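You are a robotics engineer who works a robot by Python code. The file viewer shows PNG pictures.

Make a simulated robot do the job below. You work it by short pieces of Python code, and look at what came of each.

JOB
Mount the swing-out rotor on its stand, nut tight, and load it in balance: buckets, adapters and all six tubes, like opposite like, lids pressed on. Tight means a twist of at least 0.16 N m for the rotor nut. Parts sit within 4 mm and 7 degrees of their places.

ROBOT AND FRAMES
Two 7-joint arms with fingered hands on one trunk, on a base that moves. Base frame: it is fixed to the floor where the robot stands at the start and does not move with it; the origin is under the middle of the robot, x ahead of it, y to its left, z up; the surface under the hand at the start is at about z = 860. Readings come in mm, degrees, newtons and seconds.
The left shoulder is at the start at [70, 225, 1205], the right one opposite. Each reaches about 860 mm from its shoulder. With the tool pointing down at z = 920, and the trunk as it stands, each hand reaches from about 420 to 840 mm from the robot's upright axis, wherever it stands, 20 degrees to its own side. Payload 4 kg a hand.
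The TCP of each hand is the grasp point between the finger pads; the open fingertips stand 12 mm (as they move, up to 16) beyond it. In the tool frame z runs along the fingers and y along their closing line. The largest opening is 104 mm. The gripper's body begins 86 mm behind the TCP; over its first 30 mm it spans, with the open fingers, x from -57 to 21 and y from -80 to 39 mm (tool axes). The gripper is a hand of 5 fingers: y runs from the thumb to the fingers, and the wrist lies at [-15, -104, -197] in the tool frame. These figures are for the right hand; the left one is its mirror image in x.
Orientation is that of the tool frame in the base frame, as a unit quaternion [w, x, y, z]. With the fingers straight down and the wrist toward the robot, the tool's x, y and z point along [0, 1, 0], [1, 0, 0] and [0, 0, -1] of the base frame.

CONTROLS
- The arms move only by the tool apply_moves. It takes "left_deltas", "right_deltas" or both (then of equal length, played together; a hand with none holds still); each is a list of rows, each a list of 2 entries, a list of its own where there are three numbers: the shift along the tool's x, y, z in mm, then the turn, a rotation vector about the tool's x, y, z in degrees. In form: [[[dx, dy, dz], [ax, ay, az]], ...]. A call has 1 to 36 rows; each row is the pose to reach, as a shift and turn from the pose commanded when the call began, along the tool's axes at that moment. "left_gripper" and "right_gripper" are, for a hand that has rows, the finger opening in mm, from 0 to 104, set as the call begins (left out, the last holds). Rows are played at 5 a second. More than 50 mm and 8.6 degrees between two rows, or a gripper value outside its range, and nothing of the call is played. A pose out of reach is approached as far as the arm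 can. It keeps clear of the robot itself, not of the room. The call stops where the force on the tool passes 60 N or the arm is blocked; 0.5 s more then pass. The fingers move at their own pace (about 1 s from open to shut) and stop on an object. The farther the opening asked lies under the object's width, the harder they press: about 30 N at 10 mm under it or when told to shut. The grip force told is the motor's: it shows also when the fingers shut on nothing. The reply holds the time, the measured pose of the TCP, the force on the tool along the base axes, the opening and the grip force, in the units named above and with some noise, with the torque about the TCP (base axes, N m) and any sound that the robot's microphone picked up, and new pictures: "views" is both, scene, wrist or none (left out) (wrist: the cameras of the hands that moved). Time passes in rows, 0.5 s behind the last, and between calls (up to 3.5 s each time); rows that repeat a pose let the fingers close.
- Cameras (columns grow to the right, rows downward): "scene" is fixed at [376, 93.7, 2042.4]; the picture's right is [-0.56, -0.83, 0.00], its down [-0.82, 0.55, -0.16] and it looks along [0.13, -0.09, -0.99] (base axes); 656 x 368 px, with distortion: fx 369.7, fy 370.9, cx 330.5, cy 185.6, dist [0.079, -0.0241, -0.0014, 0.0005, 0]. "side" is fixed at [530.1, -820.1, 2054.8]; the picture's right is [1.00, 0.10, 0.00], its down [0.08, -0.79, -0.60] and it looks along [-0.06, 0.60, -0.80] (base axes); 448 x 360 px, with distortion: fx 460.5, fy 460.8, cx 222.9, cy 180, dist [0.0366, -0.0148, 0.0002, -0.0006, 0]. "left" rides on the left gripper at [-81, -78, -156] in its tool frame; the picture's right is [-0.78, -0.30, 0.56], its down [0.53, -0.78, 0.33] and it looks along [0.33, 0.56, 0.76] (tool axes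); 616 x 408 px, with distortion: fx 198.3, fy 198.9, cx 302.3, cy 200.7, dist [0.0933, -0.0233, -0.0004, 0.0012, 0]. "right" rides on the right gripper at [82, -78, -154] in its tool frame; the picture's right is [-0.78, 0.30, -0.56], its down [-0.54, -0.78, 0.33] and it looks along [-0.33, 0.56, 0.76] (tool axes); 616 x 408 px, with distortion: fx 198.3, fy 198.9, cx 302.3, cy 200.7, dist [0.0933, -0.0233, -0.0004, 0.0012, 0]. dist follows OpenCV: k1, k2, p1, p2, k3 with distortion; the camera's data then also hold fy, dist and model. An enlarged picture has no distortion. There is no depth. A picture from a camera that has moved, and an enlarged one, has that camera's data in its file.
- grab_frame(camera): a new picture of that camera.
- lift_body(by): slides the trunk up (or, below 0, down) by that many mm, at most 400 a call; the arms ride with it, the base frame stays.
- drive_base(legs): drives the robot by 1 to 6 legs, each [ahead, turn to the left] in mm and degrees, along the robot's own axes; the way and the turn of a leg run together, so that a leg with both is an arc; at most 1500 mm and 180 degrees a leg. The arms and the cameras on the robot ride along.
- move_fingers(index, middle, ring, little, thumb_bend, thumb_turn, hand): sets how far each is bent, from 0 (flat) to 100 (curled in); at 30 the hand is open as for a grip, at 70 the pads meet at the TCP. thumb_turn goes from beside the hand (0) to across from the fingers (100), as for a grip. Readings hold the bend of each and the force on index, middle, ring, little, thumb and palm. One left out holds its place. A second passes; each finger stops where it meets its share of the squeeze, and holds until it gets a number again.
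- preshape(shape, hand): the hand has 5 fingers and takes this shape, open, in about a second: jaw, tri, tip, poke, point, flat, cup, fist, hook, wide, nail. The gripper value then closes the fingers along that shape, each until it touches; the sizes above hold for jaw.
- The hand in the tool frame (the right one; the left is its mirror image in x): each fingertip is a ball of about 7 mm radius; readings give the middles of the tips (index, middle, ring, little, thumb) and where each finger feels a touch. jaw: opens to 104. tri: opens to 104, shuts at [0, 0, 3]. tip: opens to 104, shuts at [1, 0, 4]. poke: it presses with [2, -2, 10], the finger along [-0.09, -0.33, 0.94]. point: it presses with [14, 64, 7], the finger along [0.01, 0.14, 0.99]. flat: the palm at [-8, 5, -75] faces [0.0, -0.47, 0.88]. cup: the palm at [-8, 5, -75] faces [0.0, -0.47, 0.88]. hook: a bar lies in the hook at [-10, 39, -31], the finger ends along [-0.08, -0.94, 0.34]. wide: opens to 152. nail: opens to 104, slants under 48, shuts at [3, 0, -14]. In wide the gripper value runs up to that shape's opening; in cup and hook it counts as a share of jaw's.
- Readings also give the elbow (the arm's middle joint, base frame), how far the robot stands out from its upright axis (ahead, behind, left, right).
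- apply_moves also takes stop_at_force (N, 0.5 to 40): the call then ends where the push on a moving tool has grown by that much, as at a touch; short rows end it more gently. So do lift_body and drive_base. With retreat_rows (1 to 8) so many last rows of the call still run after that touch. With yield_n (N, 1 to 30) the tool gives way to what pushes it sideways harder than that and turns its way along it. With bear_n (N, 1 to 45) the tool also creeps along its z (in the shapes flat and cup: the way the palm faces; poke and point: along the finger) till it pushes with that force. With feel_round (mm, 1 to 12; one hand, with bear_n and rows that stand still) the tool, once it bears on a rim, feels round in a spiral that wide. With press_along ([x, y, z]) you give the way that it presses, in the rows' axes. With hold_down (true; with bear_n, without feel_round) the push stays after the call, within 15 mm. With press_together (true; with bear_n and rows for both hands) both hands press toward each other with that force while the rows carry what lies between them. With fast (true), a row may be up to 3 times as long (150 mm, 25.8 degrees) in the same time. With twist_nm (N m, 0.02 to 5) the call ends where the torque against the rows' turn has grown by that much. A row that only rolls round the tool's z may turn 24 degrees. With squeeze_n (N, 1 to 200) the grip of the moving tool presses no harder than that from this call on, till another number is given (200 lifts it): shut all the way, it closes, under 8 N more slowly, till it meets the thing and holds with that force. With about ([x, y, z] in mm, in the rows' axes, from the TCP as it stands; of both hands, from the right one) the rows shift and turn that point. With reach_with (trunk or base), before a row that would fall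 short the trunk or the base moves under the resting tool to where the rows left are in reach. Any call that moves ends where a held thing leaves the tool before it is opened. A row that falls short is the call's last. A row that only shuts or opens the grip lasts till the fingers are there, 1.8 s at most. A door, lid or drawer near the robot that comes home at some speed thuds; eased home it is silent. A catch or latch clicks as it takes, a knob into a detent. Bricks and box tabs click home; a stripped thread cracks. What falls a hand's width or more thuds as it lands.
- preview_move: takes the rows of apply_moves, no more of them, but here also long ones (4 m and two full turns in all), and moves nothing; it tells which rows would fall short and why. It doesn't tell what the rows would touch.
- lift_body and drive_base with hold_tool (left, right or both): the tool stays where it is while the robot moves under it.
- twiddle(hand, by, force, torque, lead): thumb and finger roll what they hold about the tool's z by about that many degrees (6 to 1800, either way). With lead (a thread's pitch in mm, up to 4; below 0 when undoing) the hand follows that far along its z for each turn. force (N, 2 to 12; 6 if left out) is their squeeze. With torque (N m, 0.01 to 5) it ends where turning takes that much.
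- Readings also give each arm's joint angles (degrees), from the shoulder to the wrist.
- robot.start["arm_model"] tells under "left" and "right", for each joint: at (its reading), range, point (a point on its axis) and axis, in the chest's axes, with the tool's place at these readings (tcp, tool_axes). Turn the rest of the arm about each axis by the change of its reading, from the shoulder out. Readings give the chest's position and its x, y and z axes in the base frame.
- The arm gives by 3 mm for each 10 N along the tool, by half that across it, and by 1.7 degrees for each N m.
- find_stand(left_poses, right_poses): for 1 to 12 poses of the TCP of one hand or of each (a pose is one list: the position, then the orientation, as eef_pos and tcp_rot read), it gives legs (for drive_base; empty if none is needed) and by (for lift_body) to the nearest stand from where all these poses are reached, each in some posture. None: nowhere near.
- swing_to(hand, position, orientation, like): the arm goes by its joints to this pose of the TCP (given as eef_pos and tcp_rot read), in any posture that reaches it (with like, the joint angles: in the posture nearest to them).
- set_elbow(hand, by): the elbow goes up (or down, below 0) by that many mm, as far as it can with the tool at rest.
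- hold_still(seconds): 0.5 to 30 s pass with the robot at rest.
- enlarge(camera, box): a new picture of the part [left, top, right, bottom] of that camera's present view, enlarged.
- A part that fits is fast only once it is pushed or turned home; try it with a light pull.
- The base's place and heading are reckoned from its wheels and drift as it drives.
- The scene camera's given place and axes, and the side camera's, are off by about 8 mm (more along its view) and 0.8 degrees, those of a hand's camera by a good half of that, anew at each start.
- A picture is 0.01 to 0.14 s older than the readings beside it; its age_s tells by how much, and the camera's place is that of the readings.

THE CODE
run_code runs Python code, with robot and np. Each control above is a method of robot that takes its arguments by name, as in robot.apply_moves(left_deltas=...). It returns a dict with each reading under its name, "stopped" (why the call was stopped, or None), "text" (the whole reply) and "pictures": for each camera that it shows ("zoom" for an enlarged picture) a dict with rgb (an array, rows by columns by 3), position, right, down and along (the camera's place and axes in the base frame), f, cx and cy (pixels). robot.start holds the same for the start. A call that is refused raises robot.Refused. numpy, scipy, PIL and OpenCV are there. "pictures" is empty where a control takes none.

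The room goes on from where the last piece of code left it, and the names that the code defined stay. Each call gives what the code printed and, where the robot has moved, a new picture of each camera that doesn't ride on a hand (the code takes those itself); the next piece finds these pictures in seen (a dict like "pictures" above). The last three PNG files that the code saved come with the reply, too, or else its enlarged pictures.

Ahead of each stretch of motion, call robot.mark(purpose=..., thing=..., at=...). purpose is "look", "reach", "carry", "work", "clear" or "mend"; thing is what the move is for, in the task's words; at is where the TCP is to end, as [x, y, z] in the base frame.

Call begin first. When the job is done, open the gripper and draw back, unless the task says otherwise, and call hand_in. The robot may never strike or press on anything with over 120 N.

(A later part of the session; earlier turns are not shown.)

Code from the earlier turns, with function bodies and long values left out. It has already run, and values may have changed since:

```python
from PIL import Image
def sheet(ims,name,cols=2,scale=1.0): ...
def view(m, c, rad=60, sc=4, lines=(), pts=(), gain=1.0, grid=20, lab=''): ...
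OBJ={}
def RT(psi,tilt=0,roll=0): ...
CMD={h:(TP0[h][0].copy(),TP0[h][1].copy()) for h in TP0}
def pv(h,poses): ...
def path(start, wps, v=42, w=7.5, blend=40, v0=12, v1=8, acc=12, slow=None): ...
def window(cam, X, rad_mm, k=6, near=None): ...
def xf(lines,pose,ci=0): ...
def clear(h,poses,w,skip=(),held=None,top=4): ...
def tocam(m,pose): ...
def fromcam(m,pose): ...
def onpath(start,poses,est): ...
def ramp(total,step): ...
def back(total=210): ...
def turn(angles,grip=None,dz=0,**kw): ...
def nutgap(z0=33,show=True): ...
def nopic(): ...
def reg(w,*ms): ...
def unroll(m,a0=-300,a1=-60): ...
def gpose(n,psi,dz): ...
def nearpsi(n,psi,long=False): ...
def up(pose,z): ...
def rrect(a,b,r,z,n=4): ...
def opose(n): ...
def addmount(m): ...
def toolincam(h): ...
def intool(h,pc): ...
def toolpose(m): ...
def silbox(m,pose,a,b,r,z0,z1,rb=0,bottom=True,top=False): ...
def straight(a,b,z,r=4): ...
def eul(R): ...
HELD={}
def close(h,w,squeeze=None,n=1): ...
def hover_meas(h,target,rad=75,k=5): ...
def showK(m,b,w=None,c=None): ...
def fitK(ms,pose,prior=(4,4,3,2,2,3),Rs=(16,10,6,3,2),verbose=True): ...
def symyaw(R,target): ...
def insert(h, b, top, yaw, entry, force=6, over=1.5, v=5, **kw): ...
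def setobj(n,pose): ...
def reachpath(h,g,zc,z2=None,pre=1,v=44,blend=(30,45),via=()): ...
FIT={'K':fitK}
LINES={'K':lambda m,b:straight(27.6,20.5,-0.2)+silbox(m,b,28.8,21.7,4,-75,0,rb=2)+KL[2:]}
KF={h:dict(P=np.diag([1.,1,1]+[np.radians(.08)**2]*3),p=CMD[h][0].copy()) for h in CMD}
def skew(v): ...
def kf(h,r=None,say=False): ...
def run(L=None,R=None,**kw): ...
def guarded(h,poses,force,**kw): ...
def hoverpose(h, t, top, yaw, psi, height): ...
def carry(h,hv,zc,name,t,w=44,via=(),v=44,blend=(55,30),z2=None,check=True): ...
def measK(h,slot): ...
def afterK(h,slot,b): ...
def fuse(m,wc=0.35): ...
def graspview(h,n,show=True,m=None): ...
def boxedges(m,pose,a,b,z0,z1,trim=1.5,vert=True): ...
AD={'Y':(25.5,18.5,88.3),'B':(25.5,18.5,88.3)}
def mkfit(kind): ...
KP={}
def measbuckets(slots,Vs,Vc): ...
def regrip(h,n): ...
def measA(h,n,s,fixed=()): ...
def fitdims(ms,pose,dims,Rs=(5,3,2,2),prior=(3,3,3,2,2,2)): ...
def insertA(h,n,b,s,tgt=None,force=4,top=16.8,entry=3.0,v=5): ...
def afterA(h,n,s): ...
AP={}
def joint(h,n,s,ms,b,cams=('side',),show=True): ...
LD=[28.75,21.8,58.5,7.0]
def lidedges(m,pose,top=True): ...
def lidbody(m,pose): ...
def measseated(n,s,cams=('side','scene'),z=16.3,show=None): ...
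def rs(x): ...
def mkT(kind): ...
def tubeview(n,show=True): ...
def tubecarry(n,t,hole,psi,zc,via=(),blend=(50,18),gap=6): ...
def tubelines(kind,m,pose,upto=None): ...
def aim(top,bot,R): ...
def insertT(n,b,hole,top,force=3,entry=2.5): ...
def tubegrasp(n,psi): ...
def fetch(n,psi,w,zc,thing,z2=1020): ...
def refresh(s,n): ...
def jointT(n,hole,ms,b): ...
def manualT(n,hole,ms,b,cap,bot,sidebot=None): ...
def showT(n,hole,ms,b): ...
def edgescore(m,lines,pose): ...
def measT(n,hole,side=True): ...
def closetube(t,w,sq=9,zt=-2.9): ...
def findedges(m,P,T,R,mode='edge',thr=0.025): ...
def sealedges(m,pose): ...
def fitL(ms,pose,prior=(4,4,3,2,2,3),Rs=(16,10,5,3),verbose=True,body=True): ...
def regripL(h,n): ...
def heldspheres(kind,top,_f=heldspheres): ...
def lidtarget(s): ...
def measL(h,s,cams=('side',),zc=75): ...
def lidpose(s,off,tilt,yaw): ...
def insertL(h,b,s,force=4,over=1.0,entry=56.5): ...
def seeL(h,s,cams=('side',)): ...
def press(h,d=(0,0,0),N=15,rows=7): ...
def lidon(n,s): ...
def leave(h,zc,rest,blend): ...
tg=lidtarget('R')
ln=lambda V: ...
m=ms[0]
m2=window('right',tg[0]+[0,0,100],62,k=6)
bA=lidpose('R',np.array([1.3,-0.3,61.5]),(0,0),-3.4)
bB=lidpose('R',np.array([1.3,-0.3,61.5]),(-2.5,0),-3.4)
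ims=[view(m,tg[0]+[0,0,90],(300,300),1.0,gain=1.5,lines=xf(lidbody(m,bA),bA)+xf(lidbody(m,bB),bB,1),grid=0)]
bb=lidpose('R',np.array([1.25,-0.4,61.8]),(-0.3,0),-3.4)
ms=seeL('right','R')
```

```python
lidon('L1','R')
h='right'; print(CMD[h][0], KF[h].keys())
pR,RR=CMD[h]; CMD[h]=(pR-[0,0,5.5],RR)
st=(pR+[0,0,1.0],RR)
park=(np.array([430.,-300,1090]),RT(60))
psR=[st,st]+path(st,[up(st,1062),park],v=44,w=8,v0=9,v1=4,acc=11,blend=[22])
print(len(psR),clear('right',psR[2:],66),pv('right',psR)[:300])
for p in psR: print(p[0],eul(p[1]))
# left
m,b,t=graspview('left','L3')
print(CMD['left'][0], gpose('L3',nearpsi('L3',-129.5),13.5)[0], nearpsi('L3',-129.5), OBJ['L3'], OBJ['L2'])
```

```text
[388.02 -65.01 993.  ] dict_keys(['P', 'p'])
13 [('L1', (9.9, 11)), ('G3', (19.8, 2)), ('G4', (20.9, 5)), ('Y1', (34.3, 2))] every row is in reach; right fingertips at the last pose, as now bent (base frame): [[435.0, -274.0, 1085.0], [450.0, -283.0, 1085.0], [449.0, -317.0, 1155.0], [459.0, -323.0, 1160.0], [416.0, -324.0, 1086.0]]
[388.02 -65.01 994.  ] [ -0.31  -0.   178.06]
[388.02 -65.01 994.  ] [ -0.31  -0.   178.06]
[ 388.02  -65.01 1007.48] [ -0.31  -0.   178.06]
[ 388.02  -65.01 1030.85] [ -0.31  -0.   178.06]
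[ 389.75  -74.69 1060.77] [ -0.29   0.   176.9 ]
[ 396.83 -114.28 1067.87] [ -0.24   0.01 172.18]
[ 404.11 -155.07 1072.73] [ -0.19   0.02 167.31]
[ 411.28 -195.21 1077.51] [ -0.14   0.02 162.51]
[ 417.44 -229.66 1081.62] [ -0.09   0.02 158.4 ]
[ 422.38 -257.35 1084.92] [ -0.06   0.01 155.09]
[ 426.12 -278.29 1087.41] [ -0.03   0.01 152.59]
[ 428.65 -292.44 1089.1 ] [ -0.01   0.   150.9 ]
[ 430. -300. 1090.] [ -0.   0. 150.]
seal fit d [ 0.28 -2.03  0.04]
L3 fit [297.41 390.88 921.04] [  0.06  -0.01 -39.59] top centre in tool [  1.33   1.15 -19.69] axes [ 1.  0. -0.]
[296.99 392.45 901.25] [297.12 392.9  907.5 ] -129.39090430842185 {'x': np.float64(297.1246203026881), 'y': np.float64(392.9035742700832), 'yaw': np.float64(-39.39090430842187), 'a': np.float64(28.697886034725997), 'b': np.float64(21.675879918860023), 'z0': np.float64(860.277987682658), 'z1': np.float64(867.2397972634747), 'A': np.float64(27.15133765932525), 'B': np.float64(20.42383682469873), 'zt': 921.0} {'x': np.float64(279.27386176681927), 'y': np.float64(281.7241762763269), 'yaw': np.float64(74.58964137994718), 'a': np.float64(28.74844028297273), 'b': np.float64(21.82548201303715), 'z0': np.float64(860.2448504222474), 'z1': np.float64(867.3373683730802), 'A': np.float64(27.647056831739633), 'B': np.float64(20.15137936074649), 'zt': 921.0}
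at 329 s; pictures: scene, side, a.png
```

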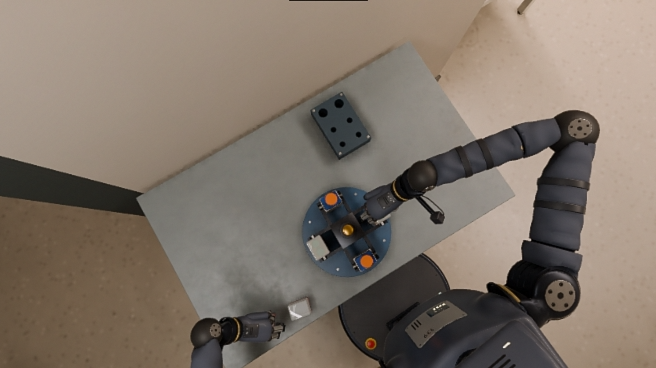

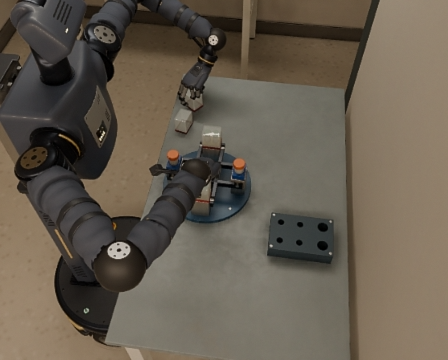

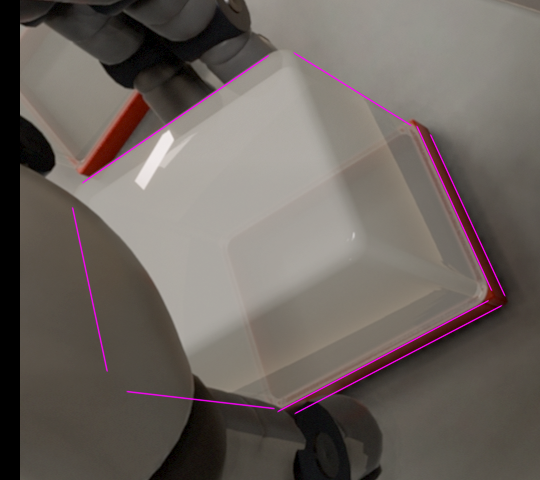

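```python
pL,RL=CMD['left']; gl=(pL+RL@np.array([0,1.2,-5.2]),RL)
psL=[(pL+(gl[0]-pL)*0.5,RL)]+[gl]*(len(psR)-1)
robot.mark(purpose='clear',thing='lid',at=[float(x) for x in park[0]])
r=run(L=psL,R=psR,right_gripper=66)
m,b,t=graspview('left','L3')
```

```text
t 331.8 stopped: None chest [-0.3, -0.0, 1227.9] ["left joints allow a turn about the tool's z of: [100.0, -90.0]", "right joints allow a turn about the tool's z of: [180.0, -160.0]"]
  left [297.5 391.3 905. ] dp [ 1.27 -0.22 -1.45] psi -129.2 dR [ 0.21 -0.06  0.23] F [-1.7, -0.3, 0.7] M [-0.01, -0.03, 0.04] w 63.3 g 0.1 ff [0.0, 0.0, 0.1, 0.0, 0.0, 0.0] q [57.6, 87.8, -79.5, 108.8, 116.7, -83.5, -115.3] elb [97.7, 550.3, 1214.8]
  right [ 428.4 -300.8 1088.9] dp [-1.6 -0.8 -1.1] psi 60.0 dR [ 0.22 -0.06 -0.02] F [-0.9, -0.3, 0.9] M [0.01, -0.02, -0.04] w 66.8 g 0.0 ff [0.0, 0.0, 0.1, 0.0, 0.0, 0.0] q [110.1, 84.1, -100.4, 117.2, 113.8, -64.6, -29.4] elb [119.9, -551.2, 1244.5]
seal fit d [ 0.05 -1.9   0.03]
L3 fit [297.18 391.   921.03] [  0.09  -0.01 -39.4 ] top centre in tool [  0.35  -0.1  -14.99] axes [ 1.  0. -0.]
at 332 s; pictures: scene, side, a.png
```

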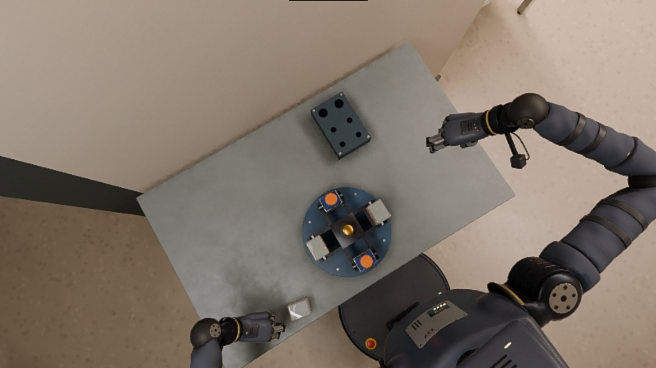

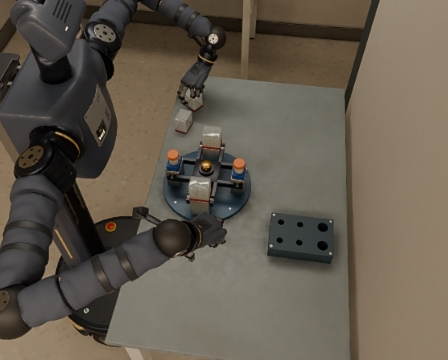

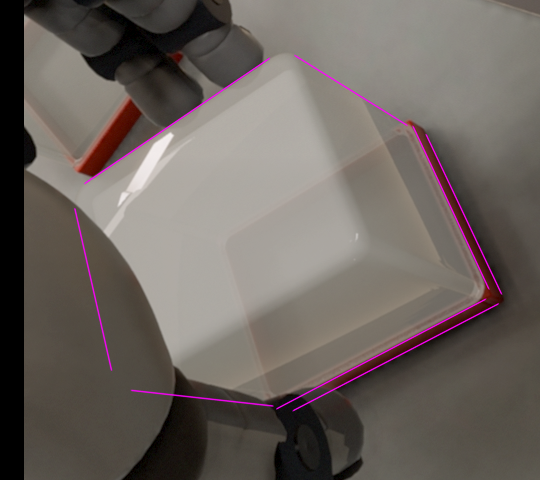

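```python
h='left'; tg=lidtarget('N'); print(tg[0],eul(tg[1]),AP['N'][0],KP['N'][0])
for psi in (-182.5,):
    hv=hoverpose(h,t,tg[0],eul(tg[1])[2],psi,61.3+56.5); print(hv[0],eul(hv[1]))
    ps=carry(h,hv,1078,'L3',t)
    print(pv(h,ps+[up(hv,hv[0][2]-30),up(hv,hv[0][2]-60)]))
    print(clear(h,[hv,up(hv,hv[0][2]-30),up(hv,hv[0][2]-60)],64,skip=['L3']))
ims=[]
for s in 'RL':
    tq=lidtarget(s); p0=(tq[0]+[0,0,LD[2]],tq[1])
    for c in('side','scene'):
        V=window(c,tq[0]+[0,0,15],70); ims.append(view(V,tq[0]+[0,0,15],(70,70),3.0,gain=1.4,lines=xf(lidedges(V,p0),p0),grid=0))
sheet(ims,'a.png',cols=2)
```

```text
[292.51  40.69 950.65] [-0.    0.   87.36] [292.44  40.71 967.23] [292.57  40.66 950.65]
[ 292.42   41.04 1053.46] [ -0.     0.   -92.53]
16 [('O1', (7.5, 99)), ('B1', (40.2, 99)), ('L2', (47.5, 99)), ('L4', (47.6, 99))] every row is in reach; left fingertips at the last pose, as now bent (base frame): [[255.0, 51.0, 1049.0], [255.0, 34.0, 1049.0], [300.0, 15.0, 1108.0], [300.0,
every row is in reach; left fingertips at the last pose, as now bent (base frame): [[255.0, 51.0, 989.0], [254.0, 34.0, 989.0], [300.0, 15.0, 1048.0], [300.0, 4.0, 1055.0], [334.0, 39.0, 990.0]]
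[('O1', (13.0, 11)), ('B1', (22.2, 5)), ('K3', (34.6, 2)), ('nut', (40.2, 12))]
at 332 s; pictures: scene, side, a.png
```

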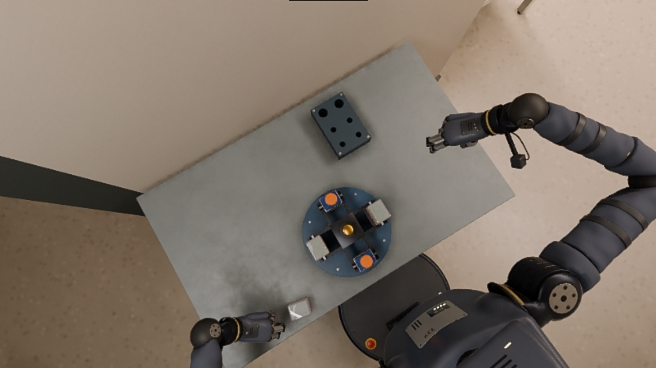

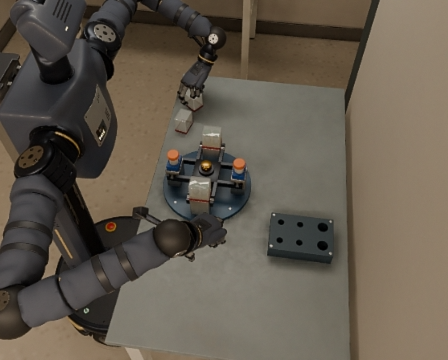

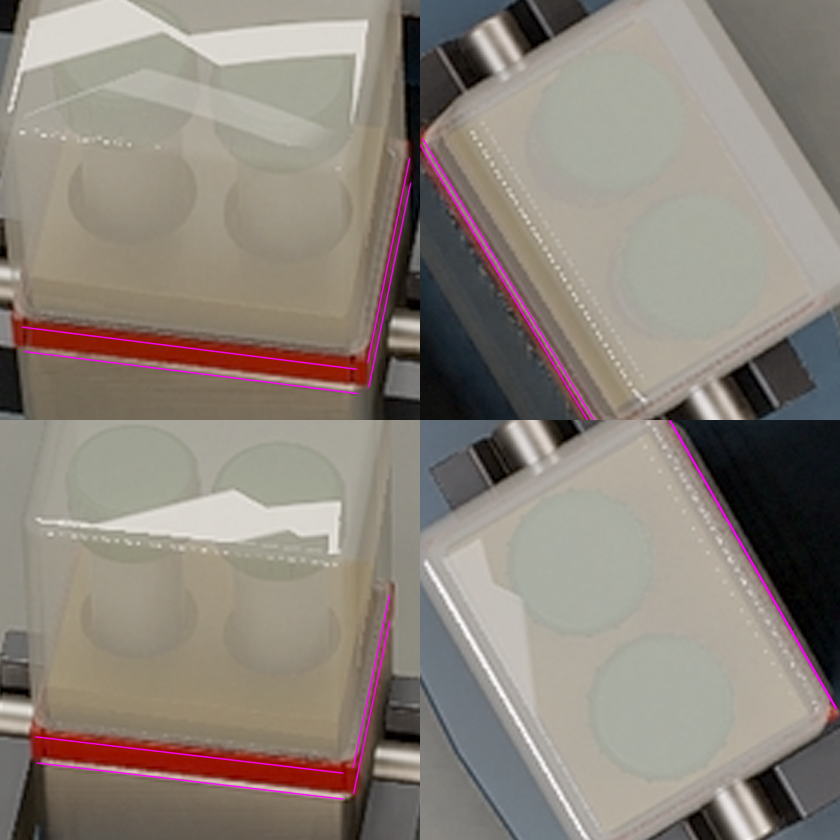

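```python
h='left'
robot.mark(purpose='reach',thing='lid',at=[float(x) for x in CMD[h][0]])
r=run(L=[CMD[h]]*2,left_gripper=20,squeeze_n=22)
tL=regripL(h,'L3')
tg=lidtarget('N'); hv=hoverpose(h,tL,tg[0],eul(tg[1])[2],-182.5,61.3+56.5); print(hv[0],eul(hv[1]))
ps=carry(h,hv,1070,'L3',tL)
for p in ps: print(p[0],eul(p[1]))
```

```text
t 333.3 stopped: None chest [-0.2, 0.2, 1227.9] ['left_mean force: [-0.04, 0.02, 0.2]', 'left_touch: [[-9.6, 20.3, 4.2], [8.1, 20.6, 3.9], -, -, [0.1, -22.9, 2.6]]', 'right_mean force: [0.12, 0.18, -0.09]', "left joints allow a turn about the tool's z of: [100.0, -90.0]"]
  left [297.6 391.3 904.9] dp [ 1.19 -0.18 -0.85] psi -129.2 dR [ 0.2  -0.06  0.22] F [0.2, 0.4, -0.6] M [0.02, -0.02, -0.05] w 34.3 g 21.9 ff [10.8, 10.6, 0.1, 0.1, 21.3, 0.0] q [57.6, 87.8, -79.5, 108.8, 116.7, -83.5, -115.3] elb [97.7, 550.3, 1214.8]
seal fit d [0.84 0.73 0.  ]
held L3 [  0.54  -1.19 -14.99] [  0.11  -0.01 -40.58]
[ 291.33   41.25 1053.46] [ -0.     0.   -91.35]
15 [('O1', (7.5, 99)), ('B1', (40.2, 99)), ('L4', (44.7, 99)), ('L2', (49.2, 99))] every row is in reach; left fingertips at the last pose, as now bent (base frame): [[268.0, 50.0, 1049.0], [267.0, 33.0, 1049.0], [299.0, 15.0, 1115.0], [300.0,
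[296.58 391.45 919.92] [ -0.03   0.03 -39.37]
[296.58 391.45 945.25] [ -0.03   0.03 -39.37]
[296.58 391.45 981.48] [ -0.03   0.03 -39.37]
[ 296.58  390.93 1025.05] [ -0.03   0.03 -39.45]
[ 296.27  370.46 1061.96] [ -0.03   0.03 -42.48]
[ 295.63  328.05 1070.  ] [ -0.02   0.03 -48.78]
[ 294.97  284.26 1070.  ] [ -0.02   0.02 -55.28]
[ 294.32  240.47 1070.  ] [ -0.01   0.02 -61.78]
[ 293.66  196.67 1070.  ] [ -0.01   0.02 -68.28]
[ 293.    152.91 1070.  ] [ -0.01   0.01 -74.78]
[ 292.41  113.6  1070.  ] [ -0.     0.01 -80.61]
[ 291.94   81.92 1070.  ] [ -0.     0.   -85.32]
[ 291.58   57.89 1068.98] [ -0.     0.   -88.88]
[ 291.36   43.55 1061.78] [ -0.     0.   -91.01]
[ 291.33   41.25 1053.46] [ -0.     0.   -91.35]
at 333 s; pictures: scene, side, 1011_zoom.png, 1012_zoom.png
```

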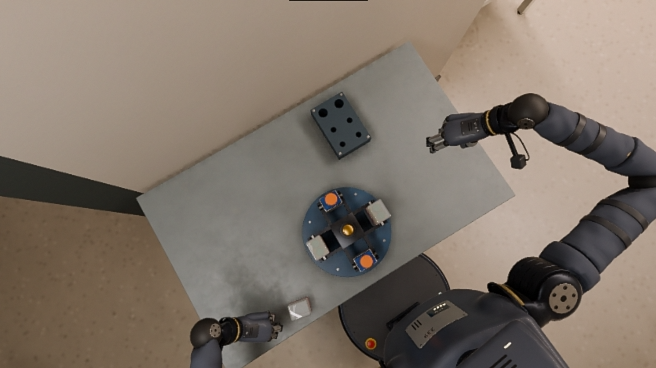

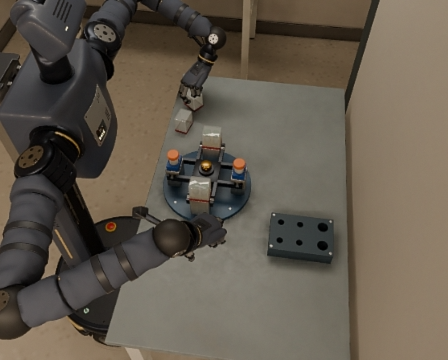

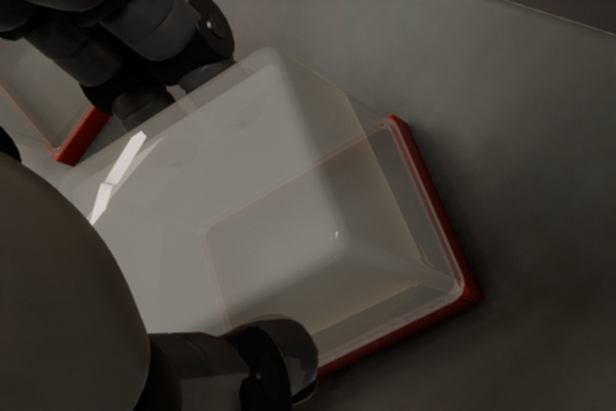

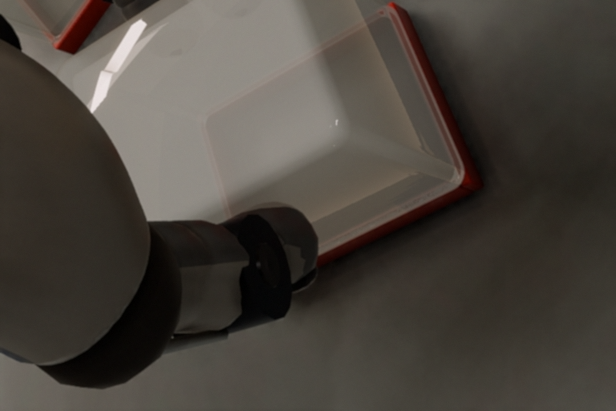

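```python
robot.mark(purpose='carry',thing='lid',at=[float(x) for x in hv[0]])
r=run(L=ps+[ps[-1]])
ms,b=measL('left','N',cams=('side',),zc=70)
```

```text
t 336.9 stopped: None chest [-0.2, 0.2, 1230.6] ['left_touch: [[-8.8, 19.8, 4.0], [7.8, 21.2, 3.7], -, -, [-0.6, -24.3, 3.1]]', "left joints allow a turn about the tool's z of: [110.0, -100.0]"]
  left [ 294.    40.9 1053.7] dp [ 2.67 -0.35  0.24] psi 178.9 dR [ 0.24 -0.08  0.22] F [-0.5, -0.1, -1.3] M [0.01, 0.02, 0.02] w 33.9 g 22.4 ff [10.7, 10.3, 0.0, 0.1, 21.0, 0.0] q [78.8, 20.6, -74.5, 113.3, 122.6, -102.2, -81.3] elb [382.4, 324.2, 1170.8]
cam adj [-0.01 -0.12 -0.42] [ 0.34  0.13 -0.71]
seal fit d [-0.06 -0.16  0.  ]
hand [ 295.16   40.05 1068.48] [  0.49  -0.01 -91.28] bottom off [ 2.66 -0.11 56.52] target yaw 87.36210237913929
fit d [-0.   -0.21 -0.02  0.23  0.07 -0.16] ['left 100/135 in, med 0.50', 'side 129/130 in, med 0.47', 'side 92/108 in, med 0.42']
joint [ 295.66   39.76 1069.97] [  1.33   0.3  -91.88] bottom off [ 2.83  0.5  58.04]
at 337 s; pictures: scene, side, a.png
```

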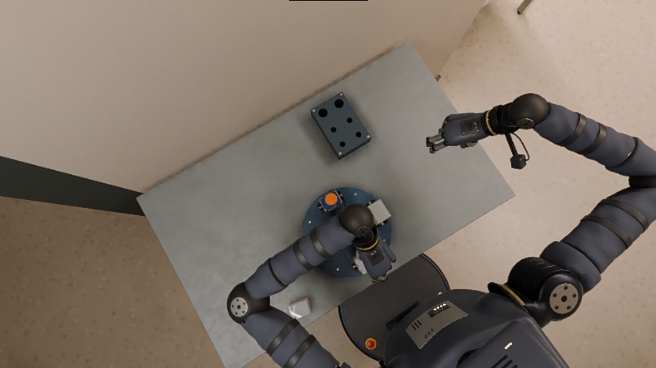

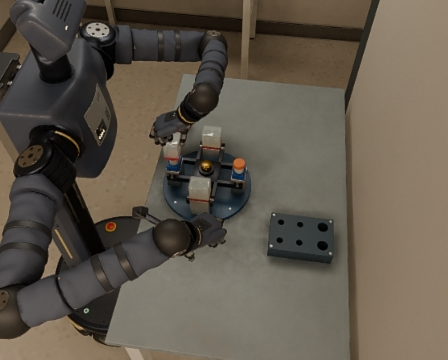

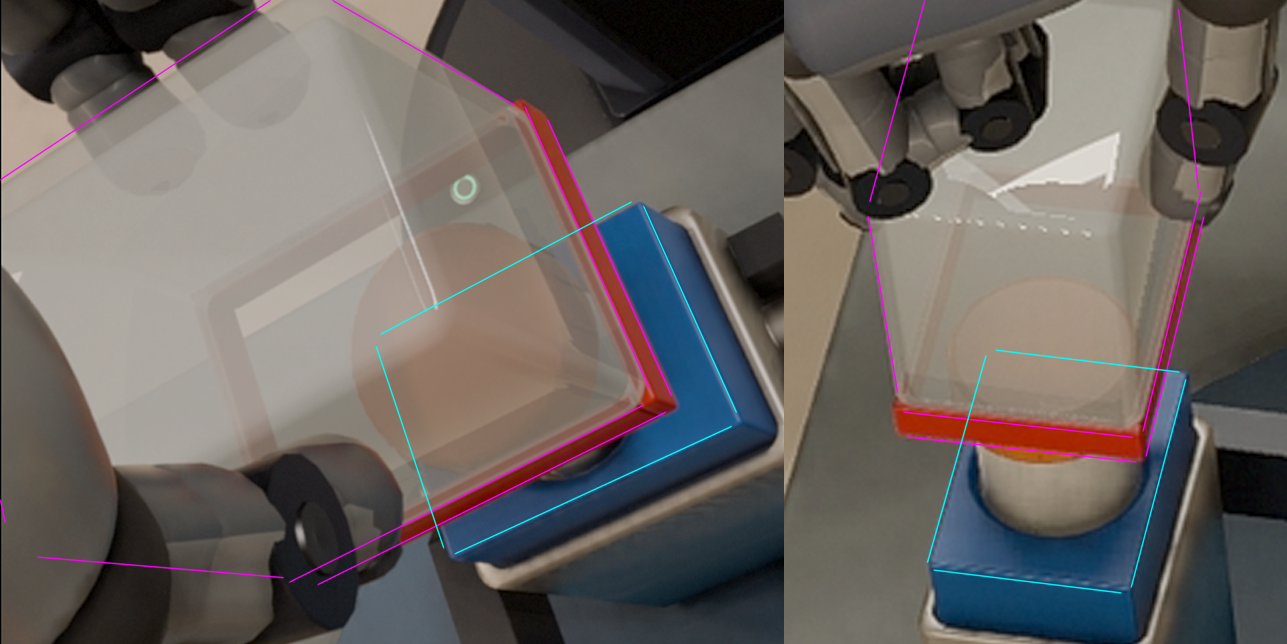

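```python
print(OBJ['O1'],OBJ['O2']); print(lidtarget('N')[0],lidtarget('F')[0]); print(AD)
def circ(c,r,n=40): 
    a=np.linspace(0,2*np.pi,n); return np.c_[c[0]+r*np.cos(a),c[1]+r*np.sin(a),np.full(n,c[2])]
o=OBJ['O1']
```

```text
{'x': np.float64(292.49916722071595), 'y': np.float64(41.92301434213341), 'zt': np.float64(999.9758854211608), 'yaw': np.float64(2.8673607704267066e-07)} {'x': np.float64(491.4489754066003), 'y': np.float64(28.65262427586357), 'zt': np.float64(999.7137958246276), 'yaw': np.float64(-3.9621207766886734e-07)}
[292.51  40.69 950.65] [492.09  29.56 950.67]
{'Y': (25.7, 18.65, 87.8), 'B': (25.3, 18.4, 88.3)}
(m, c, rad=60, sc=4, lines=(), pts=(), gain=1.0, grid=20, lab='')
at 337 s; pictures: none, as the robot has not moved
```

```python
bb=lidpose('N',np.array([2.7,0.15,57.0]),(0.6,0.1),-91.5); HELD['left']=tocam(ms[0],bb)
robot.mark(purpose='carry',thing='lid',at=[291.0,41.0,996.5])
r=insertL('left',bb,'N',over=1.0,entry=52.5)
ms=seeL('left','N')
```

```text
rows 16 first shift [-2.76  0.4  -4.51]
t 340.6 stopped: None chest [-0.0, 0.3, 1230.7] ['left_touch: [[-9.1, 20.3, 4.2], [8.4, 19.7, 4.1], -, -, [-1.1, -24.8, 3.4]]', "left joints allow a turn about the tool's z of: [120.0, -100.0]", 'heard: snap']
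  left [289.8  40.6 997.2] dp [ 0.68 -0.93  1.73] psi 177.6 dR [ 0.34 -0.32  0.03] F [1.7, 0.3, 2.4] M [0.01, -0.1, -0.03] w 33.9 g 22.0 ff [10.5, 10.3, 0.1, 0.0, 22.4, 0.0] q [72.6, 21.5, -78.5, 114.1, 114.3, -100.1, -85.8] elb [370.8, 327.1, 1138.4]
bottom over rim by command -1.0
bottom by grip [-0.94 -0.53 -0.08]
at 341 s; pictures: scene, side, a.png
```

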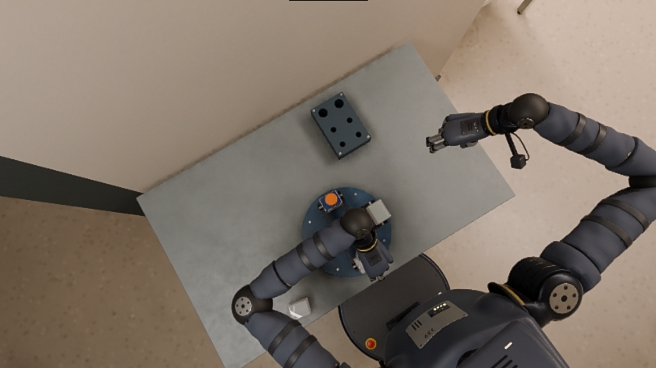

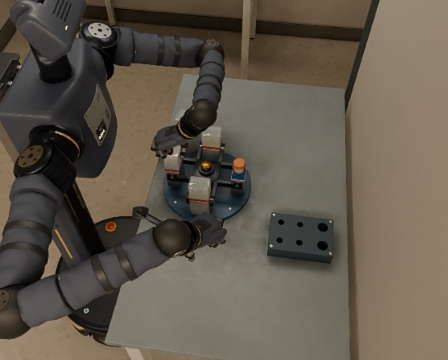

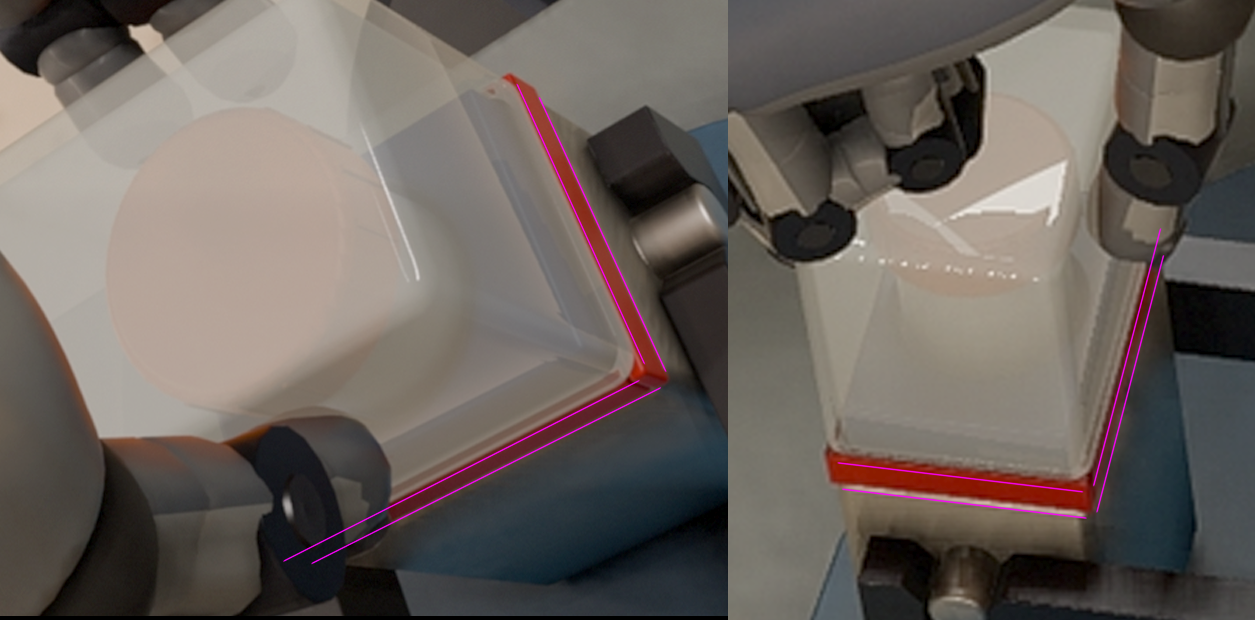

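```python
robot.mark(purpose='work',thing='lid',at=[291.0,41.0,995.0])
r=press('left',(1.5,0,0),15,rows=6)
ms=seeL('left','N')
```

```text
t 342.0 stopped: None chest [-0.2, -1.5, 1230.3] ['left_mean force: [0.23, -0.58, 13.23]', 'left_touch: [[-9.2, 20.2, 4.1], [7.9, 20.5, 4.4], -, -, [-0.1, -24.3, 3.5]]', 'right_mean force: [0.13, -0.23, -0.03]', "left joints allow a turn about the tool's z of: [120.0, -100.0]"]
  left [290.4  40.8 995. ] dp [-0.22 -0.73 -0.47] psi 177.6 dR [ 0.26 -0.23  0.03] F [0.8, -0.9, 12.5] M [-0.01, -0.02, 0.02] w 34.0 g 22.3 ff [11.3, 11.2, 0.0, 0.0, 22.4, 0.0] q [72.4, 21.6, -78.6, 113.8, 114.0, -100.1, -86.2] elb [371.6, 329.6, 1138.1]
[]
bottom by grip [-0.39 -0.6  -1.28]
at 342 s; pictures: scene, side, a.png
```

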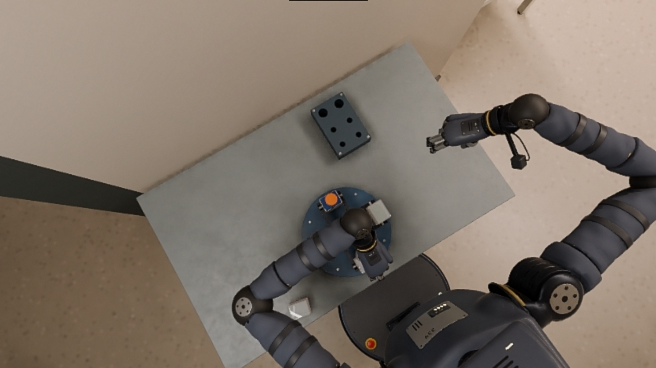

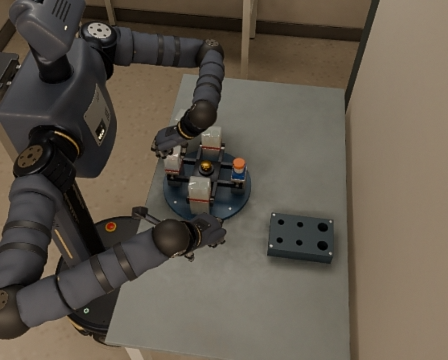

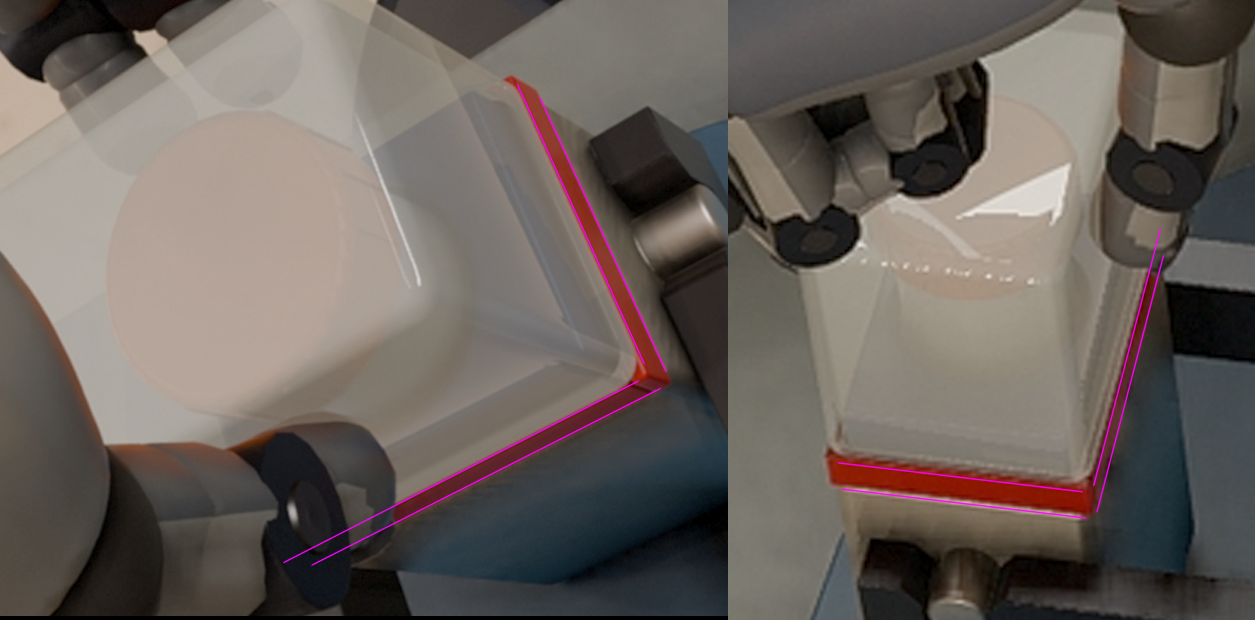

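```python
lidon('L3','N'); h='left'
pL,RL=CMD[h]; CMD[h]=(pL-[0,0,5.5],RL); st=(pL+[0,0,1.0],RL)
tg=lidtarget('F')
plans={}
for name,psi,long,psiF,w in(('long',-105.3,True,-92.5,78),('narrow',-195.4,False,-182.5,64),('narrow0',-15.4,False,-2.5,64)):
    g=gpose('L2',nearpsi('L2',psi,long),13.5)
    ps=[st,st]+path(st,[up(st,1052),up(g,1000),up(g,960),g],v=44,w=8,v0=9,v1=4,acc=11,blend=[22,45,10])
    hv=(tg[0]+[0,0,103],RT(psiF))
    p2=path(g,[up(g,1078),up(hv,1078),hv,up(hv,996)],v=44,w=8,blend=[55,30,1])
    print(name,len(ps),clear(h,ps[3:],w),pv(h,ps)[:200])
    print('   ',clear(h,p2[-6:],w,skip=['L2']),pv(h,ps[::2]+[ps[-1]]+p2[::2]+[p2[-1]])[:300])
    plans[name]=ps
```

```text
long 18 [('L2', (7.7, 11)), ('L3', (22.6, 12)), ('O1', (34.4, 12)), ('L4', (35.4, 12))] every row is in reach; left fingertips at the last pose, as now bent (base frame): [[264.0, 261.0, 904.0], [280.0, 255.0, 904.0], [304.0, 278.0, 974.0], [316.0, 276.0, 979.0], [287.0, 308.0, 905.0]]
    [('O2', (20.4, 2)), ('B2', (24.9, 5)), ('K1', (37.8, 12)), ('rotor1', (43.8, 2))] every row is in reach; left fingertips at the last pose, as now bent (base frame): [[482.0, 6.0, 992.0], [499.0, 4.0, 992.0], [517.0, 32.0, 1062.0], [530.0, 33.0, 1067.0], [494.0, 57.0, 993.0]]
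narrow 15 [('L2', (8.2, 11)), ('L3', (15.0, 12)), ('O1', (27.3, 12)), ('table', (35.8, 2))] every row is in reach; left fingertips at the last pose, as now bent (base frame): [[258.0, 296.0, 904.0], [253.0, 280.0, 904.0], [276.0, 256.0, 974.0], [274.0, 244.0, 979.0], [306.0, 274.0, 905.0]]
    [('O2', (13.8, 5)), ('B2', (24.8, 5)), ('K1', (37.6, 2)), ('nut', (41.3, 2))] every row is in reach; left fingertips at the last pose, as now bent (base frame): [[469.0, 39.0, 992.0], [467.0, 22.0, 992.0], [495.0, 4.0, 1062.0], [496.0, -8.0, 1067.0], [520.0, 28.0, 993.0]]
narrow0 30 [('L2', (8.2, 11)), ('L3', (14.9, 5)), ('O1', (28.8, 12)), ('table', (35.8, 2))] left hand would fall short: row 17, 18, 19, 20, 21, 22, 23, 24, 25, 26, 27, 28, 29, 30 (row 17: joint 4 at its end (1 is at the shoulder); short by 12.0 mm and 8.0 degrees; the last pose is in reach w
    [('O2', (13.0, 12)), ('B2', (24.9, 5)), ('K1', (37.5, 2)), ('nut', (41.4, 12))] left hand would fall short: row 9, 10, 11, 12, 13, 14, 15, 16, 17, 18, 19, 20, 21, 22 (row 9: joint 4 at its end (1 is at the shoulder); short by 11.0 mm and 7.0 degrees; another posture of the arm reaches the last pose; with reach_with the robot looks for a place from which the rows are in reach);
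at 342 s; pictures: scene, side
```

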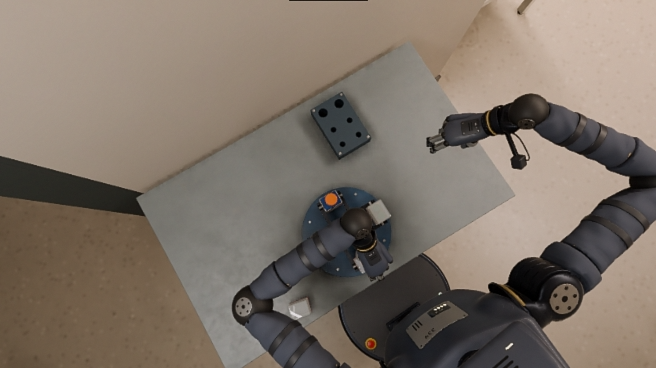

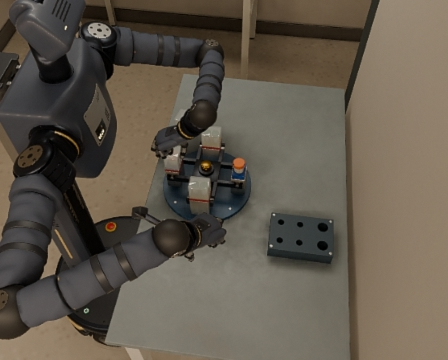

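```python
ps=plans['narrow']
for p in ps: print(p[0],eul(p[1]))
robot.mark(purpose='clear',thing='lid',at=[float(x) for x in ps[4][0]])
robot.mark(purpose='reach',thing='lid',at=[float(x) for x in ps[-1][0]])
r=run(L=ps+[ps[-1]],left_gripper=64)
m,b,t=graspview('left','L2')
```

```text
[290.62  41.53 996.  ] [  0.59   0.08 -92.46]
[290.62  41.53 996.  ] [  0.59   0.08 -92.46]
[ 290.62   41.53 1009.25] [  0.59   0.08 -92.46]
[ 290.61   41.58 1032.13] [  0.59   0.08 -92.46]
[ 289.55   64.04 1047.13] [  0.54   0.07 -93.67]
[ 287.69  103.49 1038.59] [  0.44   0.05 -95.8 ]
[ 285.79  143.7  1029.88] [  0.34   0.03 -97.97]
[ 283.89  183.91 1021.18] [   0.24    0.02 -100.13]
[ 281.99  224.12 1012.47] [   0.14    0.01 -102.3 ]
[ 280.17  262.71 1001.77] [   0.05    0.   -104.38]
[279.27 281.72 976.52] [  -0.      0.   -105.41]
[279.27 281.72 949.15] [  -0.      0.   -105.41]
[279.27 281.72 928.53] [  -0.      0.   -105.41]
[279.27 281.72 914.64] [  -0.      0.   -105.41]
[279.27 281.72 907.5 ] [  -0.      0.   -105.41]
t 345.5 stopped: None chest [1.0, 0.5, 1230.7] ["left joints allow a turn about the tool's z of: [70.0, -140.0]"]
  left [278.9 280.7 907.2] dp [-0.37 -1.02 -0.3 ] psi 164.7 dR [ 0.16 -0.02  0.14] F [-1.1, 0.7, 0.0] M [0.04, 0.0, -0.01] w 66.2 g 0.0 ff [0.0, 0.0, 0.0, 0.0, 0.0, 0.0] q [71.8, 61.7, -95.1, 125.1, 98.8, -102.1, -129.4] elb [232.8, 504.0, 1175.5]
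seal fit d [-0.05 -1.51  0.02]
L2 fit [279.22 280.21 921.02] [ 0.02 -0.1  74.59] top centre in tool [  0.92  -0.61 -13.8 ] axes [-1. -0.  0.]
at 345 s; pictures: scene, side, a.png
```

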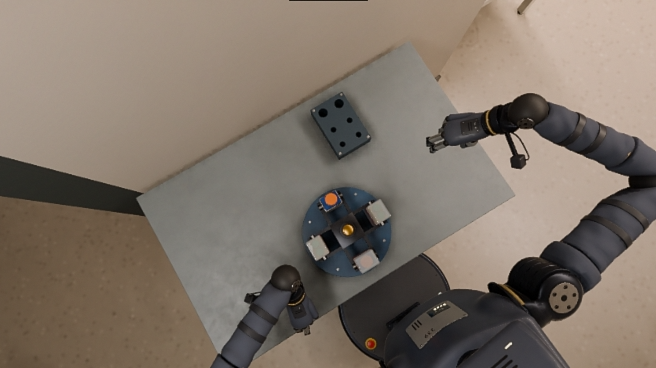

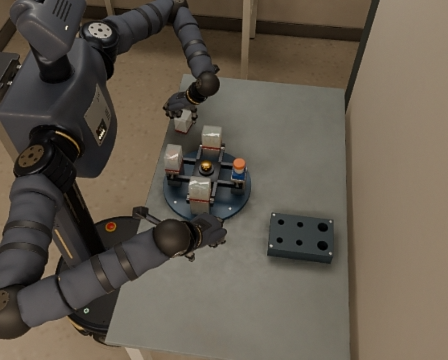

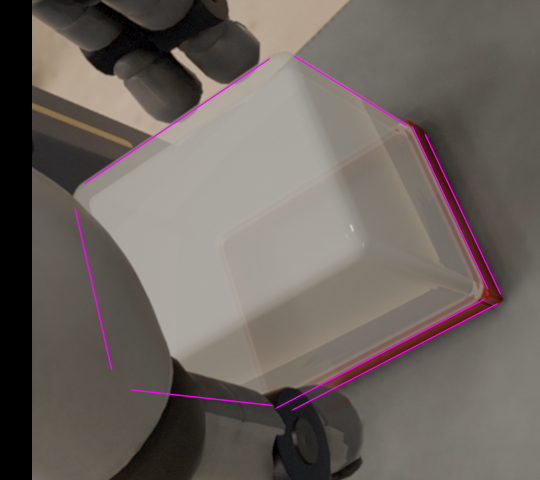

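```python
h='left'
robot.mark(purpose='reach',thing='lid',at=[float(x) for x in CMD[h][0]])
r=run(L=[CMD[h]]*2,left_gripper=20,squeeze_n=22)
tL=regripL(h,'L2'); nopic()
tg=lidtarget('F'); hv=hoverpose(h,tL,tg[0],eul(tg[1])[2],-182.5,61.3+56.5); print(hv[0],eul(hv[1]))
ps=carry(h,hv,1082,'L2',tL)
for p in ps: print(p[0],eul(p[1]))
print(pv(h,ps+[up(hv,hv[0][2]-30),up(hv,hv[0][2]-62)]))
```

```text
t 347.0 stopped: None chest [1.1, 0.5, 1230.7] ['left_mean force: [-0.04, -0.07, 0.09]', 'left_touch: [[-7.9, 19.1, 4.1], [9.0, 19.1, 4.4], -, -, [0.1, -25.0, 3.8]]', 'right_mean force: [-0.05, -0.02, -0.13]', "left joints allow a turn about the tool's z of: [70.0, -140.0]"]
  left [279.4 280.8 907.3] dp [ 0.18 -0.76  0.08] psi 164.7 dR [ 0.15 -0.02  0.13] F [0.4, 0.5, -0.1] M [0.0, 0.01, 0.04] w 33.2 g 21.4 ff [11.3, 11.1, 0.0, 0.0, 22.5, 0.0] q [71.8, 61.7, -95.1, 125.1, 98.8, -102.1, -129.4] elb [232.8, 504.0, 1175.5]
seal fit d [ 1.37 -0.7   0.  ]
held L2 [  1.23  -2.12 -13.8 ] [ 0.03 -0.13 75.04]
[ 490.04   30.91 1054.67] [ -0.     0.   -93.38]
15 [('O2', (7.8, 99)), ('L4', (22.9, 99)), ('G2', (30.2, 99)), ('G1', (30.3, 99))] every row is in reach; left fingertips at the last pose, as now bent (base frame): [[468.0, 40.0, 1051.0], [467.0, 23.0, 1051.0], [496.0, 5.0, 1117.0], [496.0, 
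[279.24 281.45 921.58] [  -0.01    0.   -105.39]
[279.24 281.45 946.64] [  -0.01    0.   -105.39]
[279.24 281.45 982.44] [  -0.01    0.   -105.39]
[ 279.24  281.45 1025.7 ] [  -0.01    0.   -105.39]
[ 287.03  272.2  1066.47] [  -0.01    0.   -104.95]
[ 312.35  242.1  1081.93] [  -0.01    0.   -103.51]
[ 340.36  208.81 1082.  ] [  -0.01    0.   -101.91]
[ 368.37  175.52 1082.  ] [  -0.01    0.   -100.31]
[ 396.37  142.24 1082.  ] [ -0.01   0.   -98.72]
[ 424.34  109.   1082.  ] [ -0.     0.   -97.12]
[ 449.34   79.29 1082.  ] [ -0.    0.  -95.7]
[ 469.48   55.35 1082.  ] [ -0.     0.   -94.55]
[ 484.17   37.89 1076.77] [ -0.     0.   -93.71]
[ 489.59   31.45 1063.35] [ -0.    0.  -93.4]
[ 490.04   30.91 1054.67] [ -0.     0.   -93.38]
every row is in reach; left fingertips at the last pose, as now bent (base frame): [[468.0, 40.0, 989.0], [467.0, 23.0, 989.0], [496.0, 5.0, 1055.0], [496.0, -6.0, 1060.0], [520.0, 29.0, 990.0]]
at 347 s; pictures: scene, side, a.png
```

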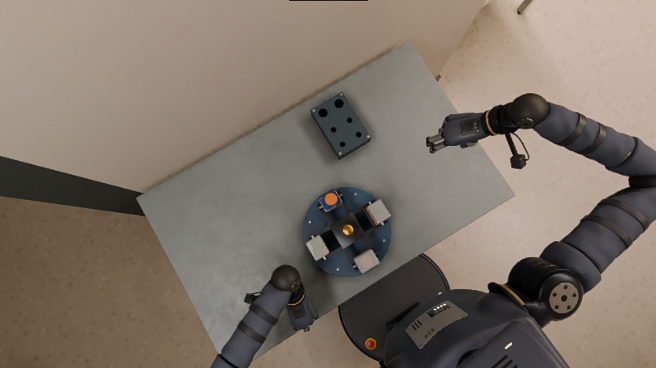

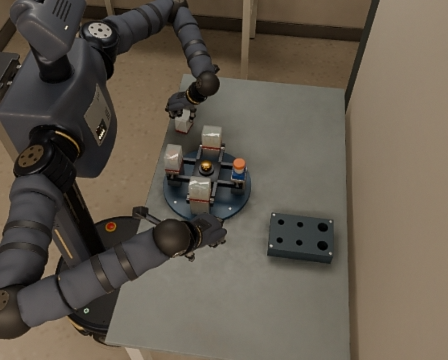

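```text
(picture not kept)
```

```python
robot.mark(purpose='carry',thing='lid',at=[float(x) for x in hv[0]])
r=run(L=ps+[ps[-1]])
ms,b=measL('left','F',cams=('side',),zc=70)
```

```text
t 350.4 stopped: None chest [0.9, -0.9, 1227.2] ['left_touch: [[-8.4, 18.8, 4.2], [8.6, 18.9, 3.8], -, -, [-0.1, -24.9, 3.5]]', "left joints allow a turn about the tool's z of: [50.0, -130.0]"]
  left [ 491.1   31.1 1055. ] dp [1.06 0.19 0.33] psi 176.4 dR [ 0.24 -0.09 -0.27] F [-0.7, 0.1, 0.0] M [0.01, -0.02, 0.0] w 32.1 g 22.2 ff [11.1, 11.4, 0.1, 0.1, 22.5, 0.1] q [96.2, 7.8, -96.5, 62.8, 127.8, -110.4, -124.1] elb [400.8, 250.2, 1261.7]
cam adj [ 0.22 -0.06 -0.4 ] [ 0.42  2.89 -0.62]
seal fit d [0.15 0.   0.  ]
hand [ 493.42   31.17 1068.7 ] [ 0.   -0.17 86.33] bottom off [ 1.52  1.61 56.73] target yaw 87.00945540648061
fit d [ 0.12 -0.2   0.09  0.25  0.08  0.11] ['left 133/146 in, med 0.48', 'side 42/49 in, med 0.10', 'side 74/97 in, med 0.47']
joint [ 493.27   30.65 1069.65] [ 0.98 -0.69 86.19] bottom off [ 1.92  2.13 57.7 ]
at 350 s; pictures: scene, side, a.png
```

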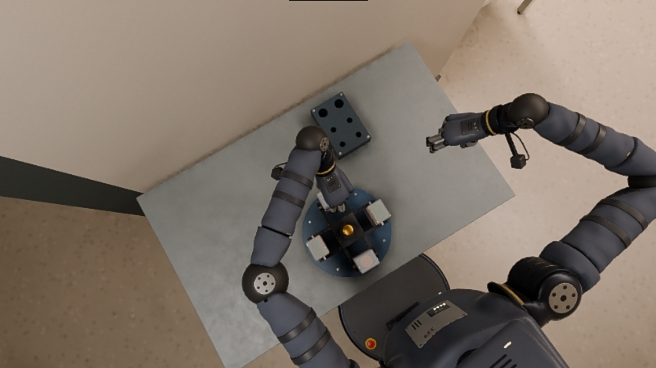

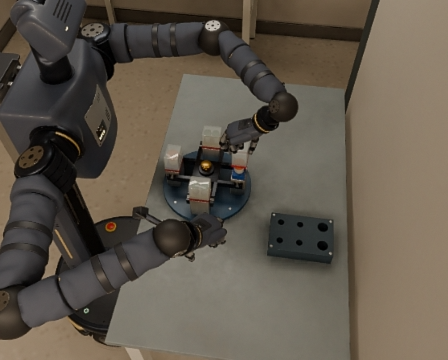

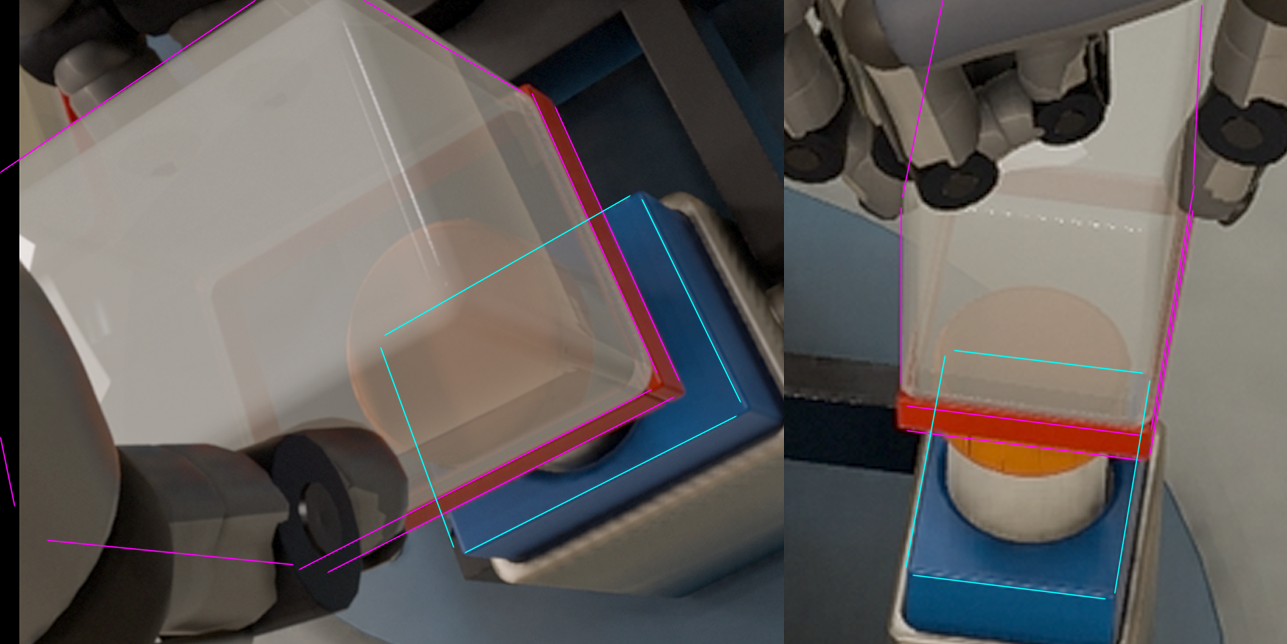

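```python
print(FIT.keys())
tg=lidtarget('F'); a_,b_,_=AD['B']
ims=[]
for V in ms:
    try:
        pa=FIT['B']([V],AP['F'],prior=(2,2,.1,.1,.1,.5)); print(V.cam,'adapter',pa[0]-AP['F'][0],eul(pa[1]))
    except Exception as e: print(e); pa=AP['F']
    ims.append(view(V,AP['F'][0]-[0,0,8],(160,160) if V.cam=='left' else (80,80),2.0 if V.cam=='left' else 4.0,gain=1.8,lines=xf(straight(a_,b_,0,r=1.5),AP['F'],1)+xf(LINES['B'](V,pa),pa,0),grid=0))
sheet(ims,'a.png',cols=2)
```

```text
dict_keys(['K', 'Y', 'B', 'L', 'G', 'O'])
fit d [0.61 0.89 0.   0.02 0.09 0.35] ['left 183/241 in, med 0.32']
left adapter [0.61 0.89 0.  ] [ 0.3  -0.2  87.14]
fit d [ 0.29 -0.18  0.   -0.   -0.    0.05] ['side 208/276 in, med 0.51']
side adapter [ 0.29 -0.18  0.  ] [ 0.28 -0.29 86.85]
at 350 s; pictures: a.png
```

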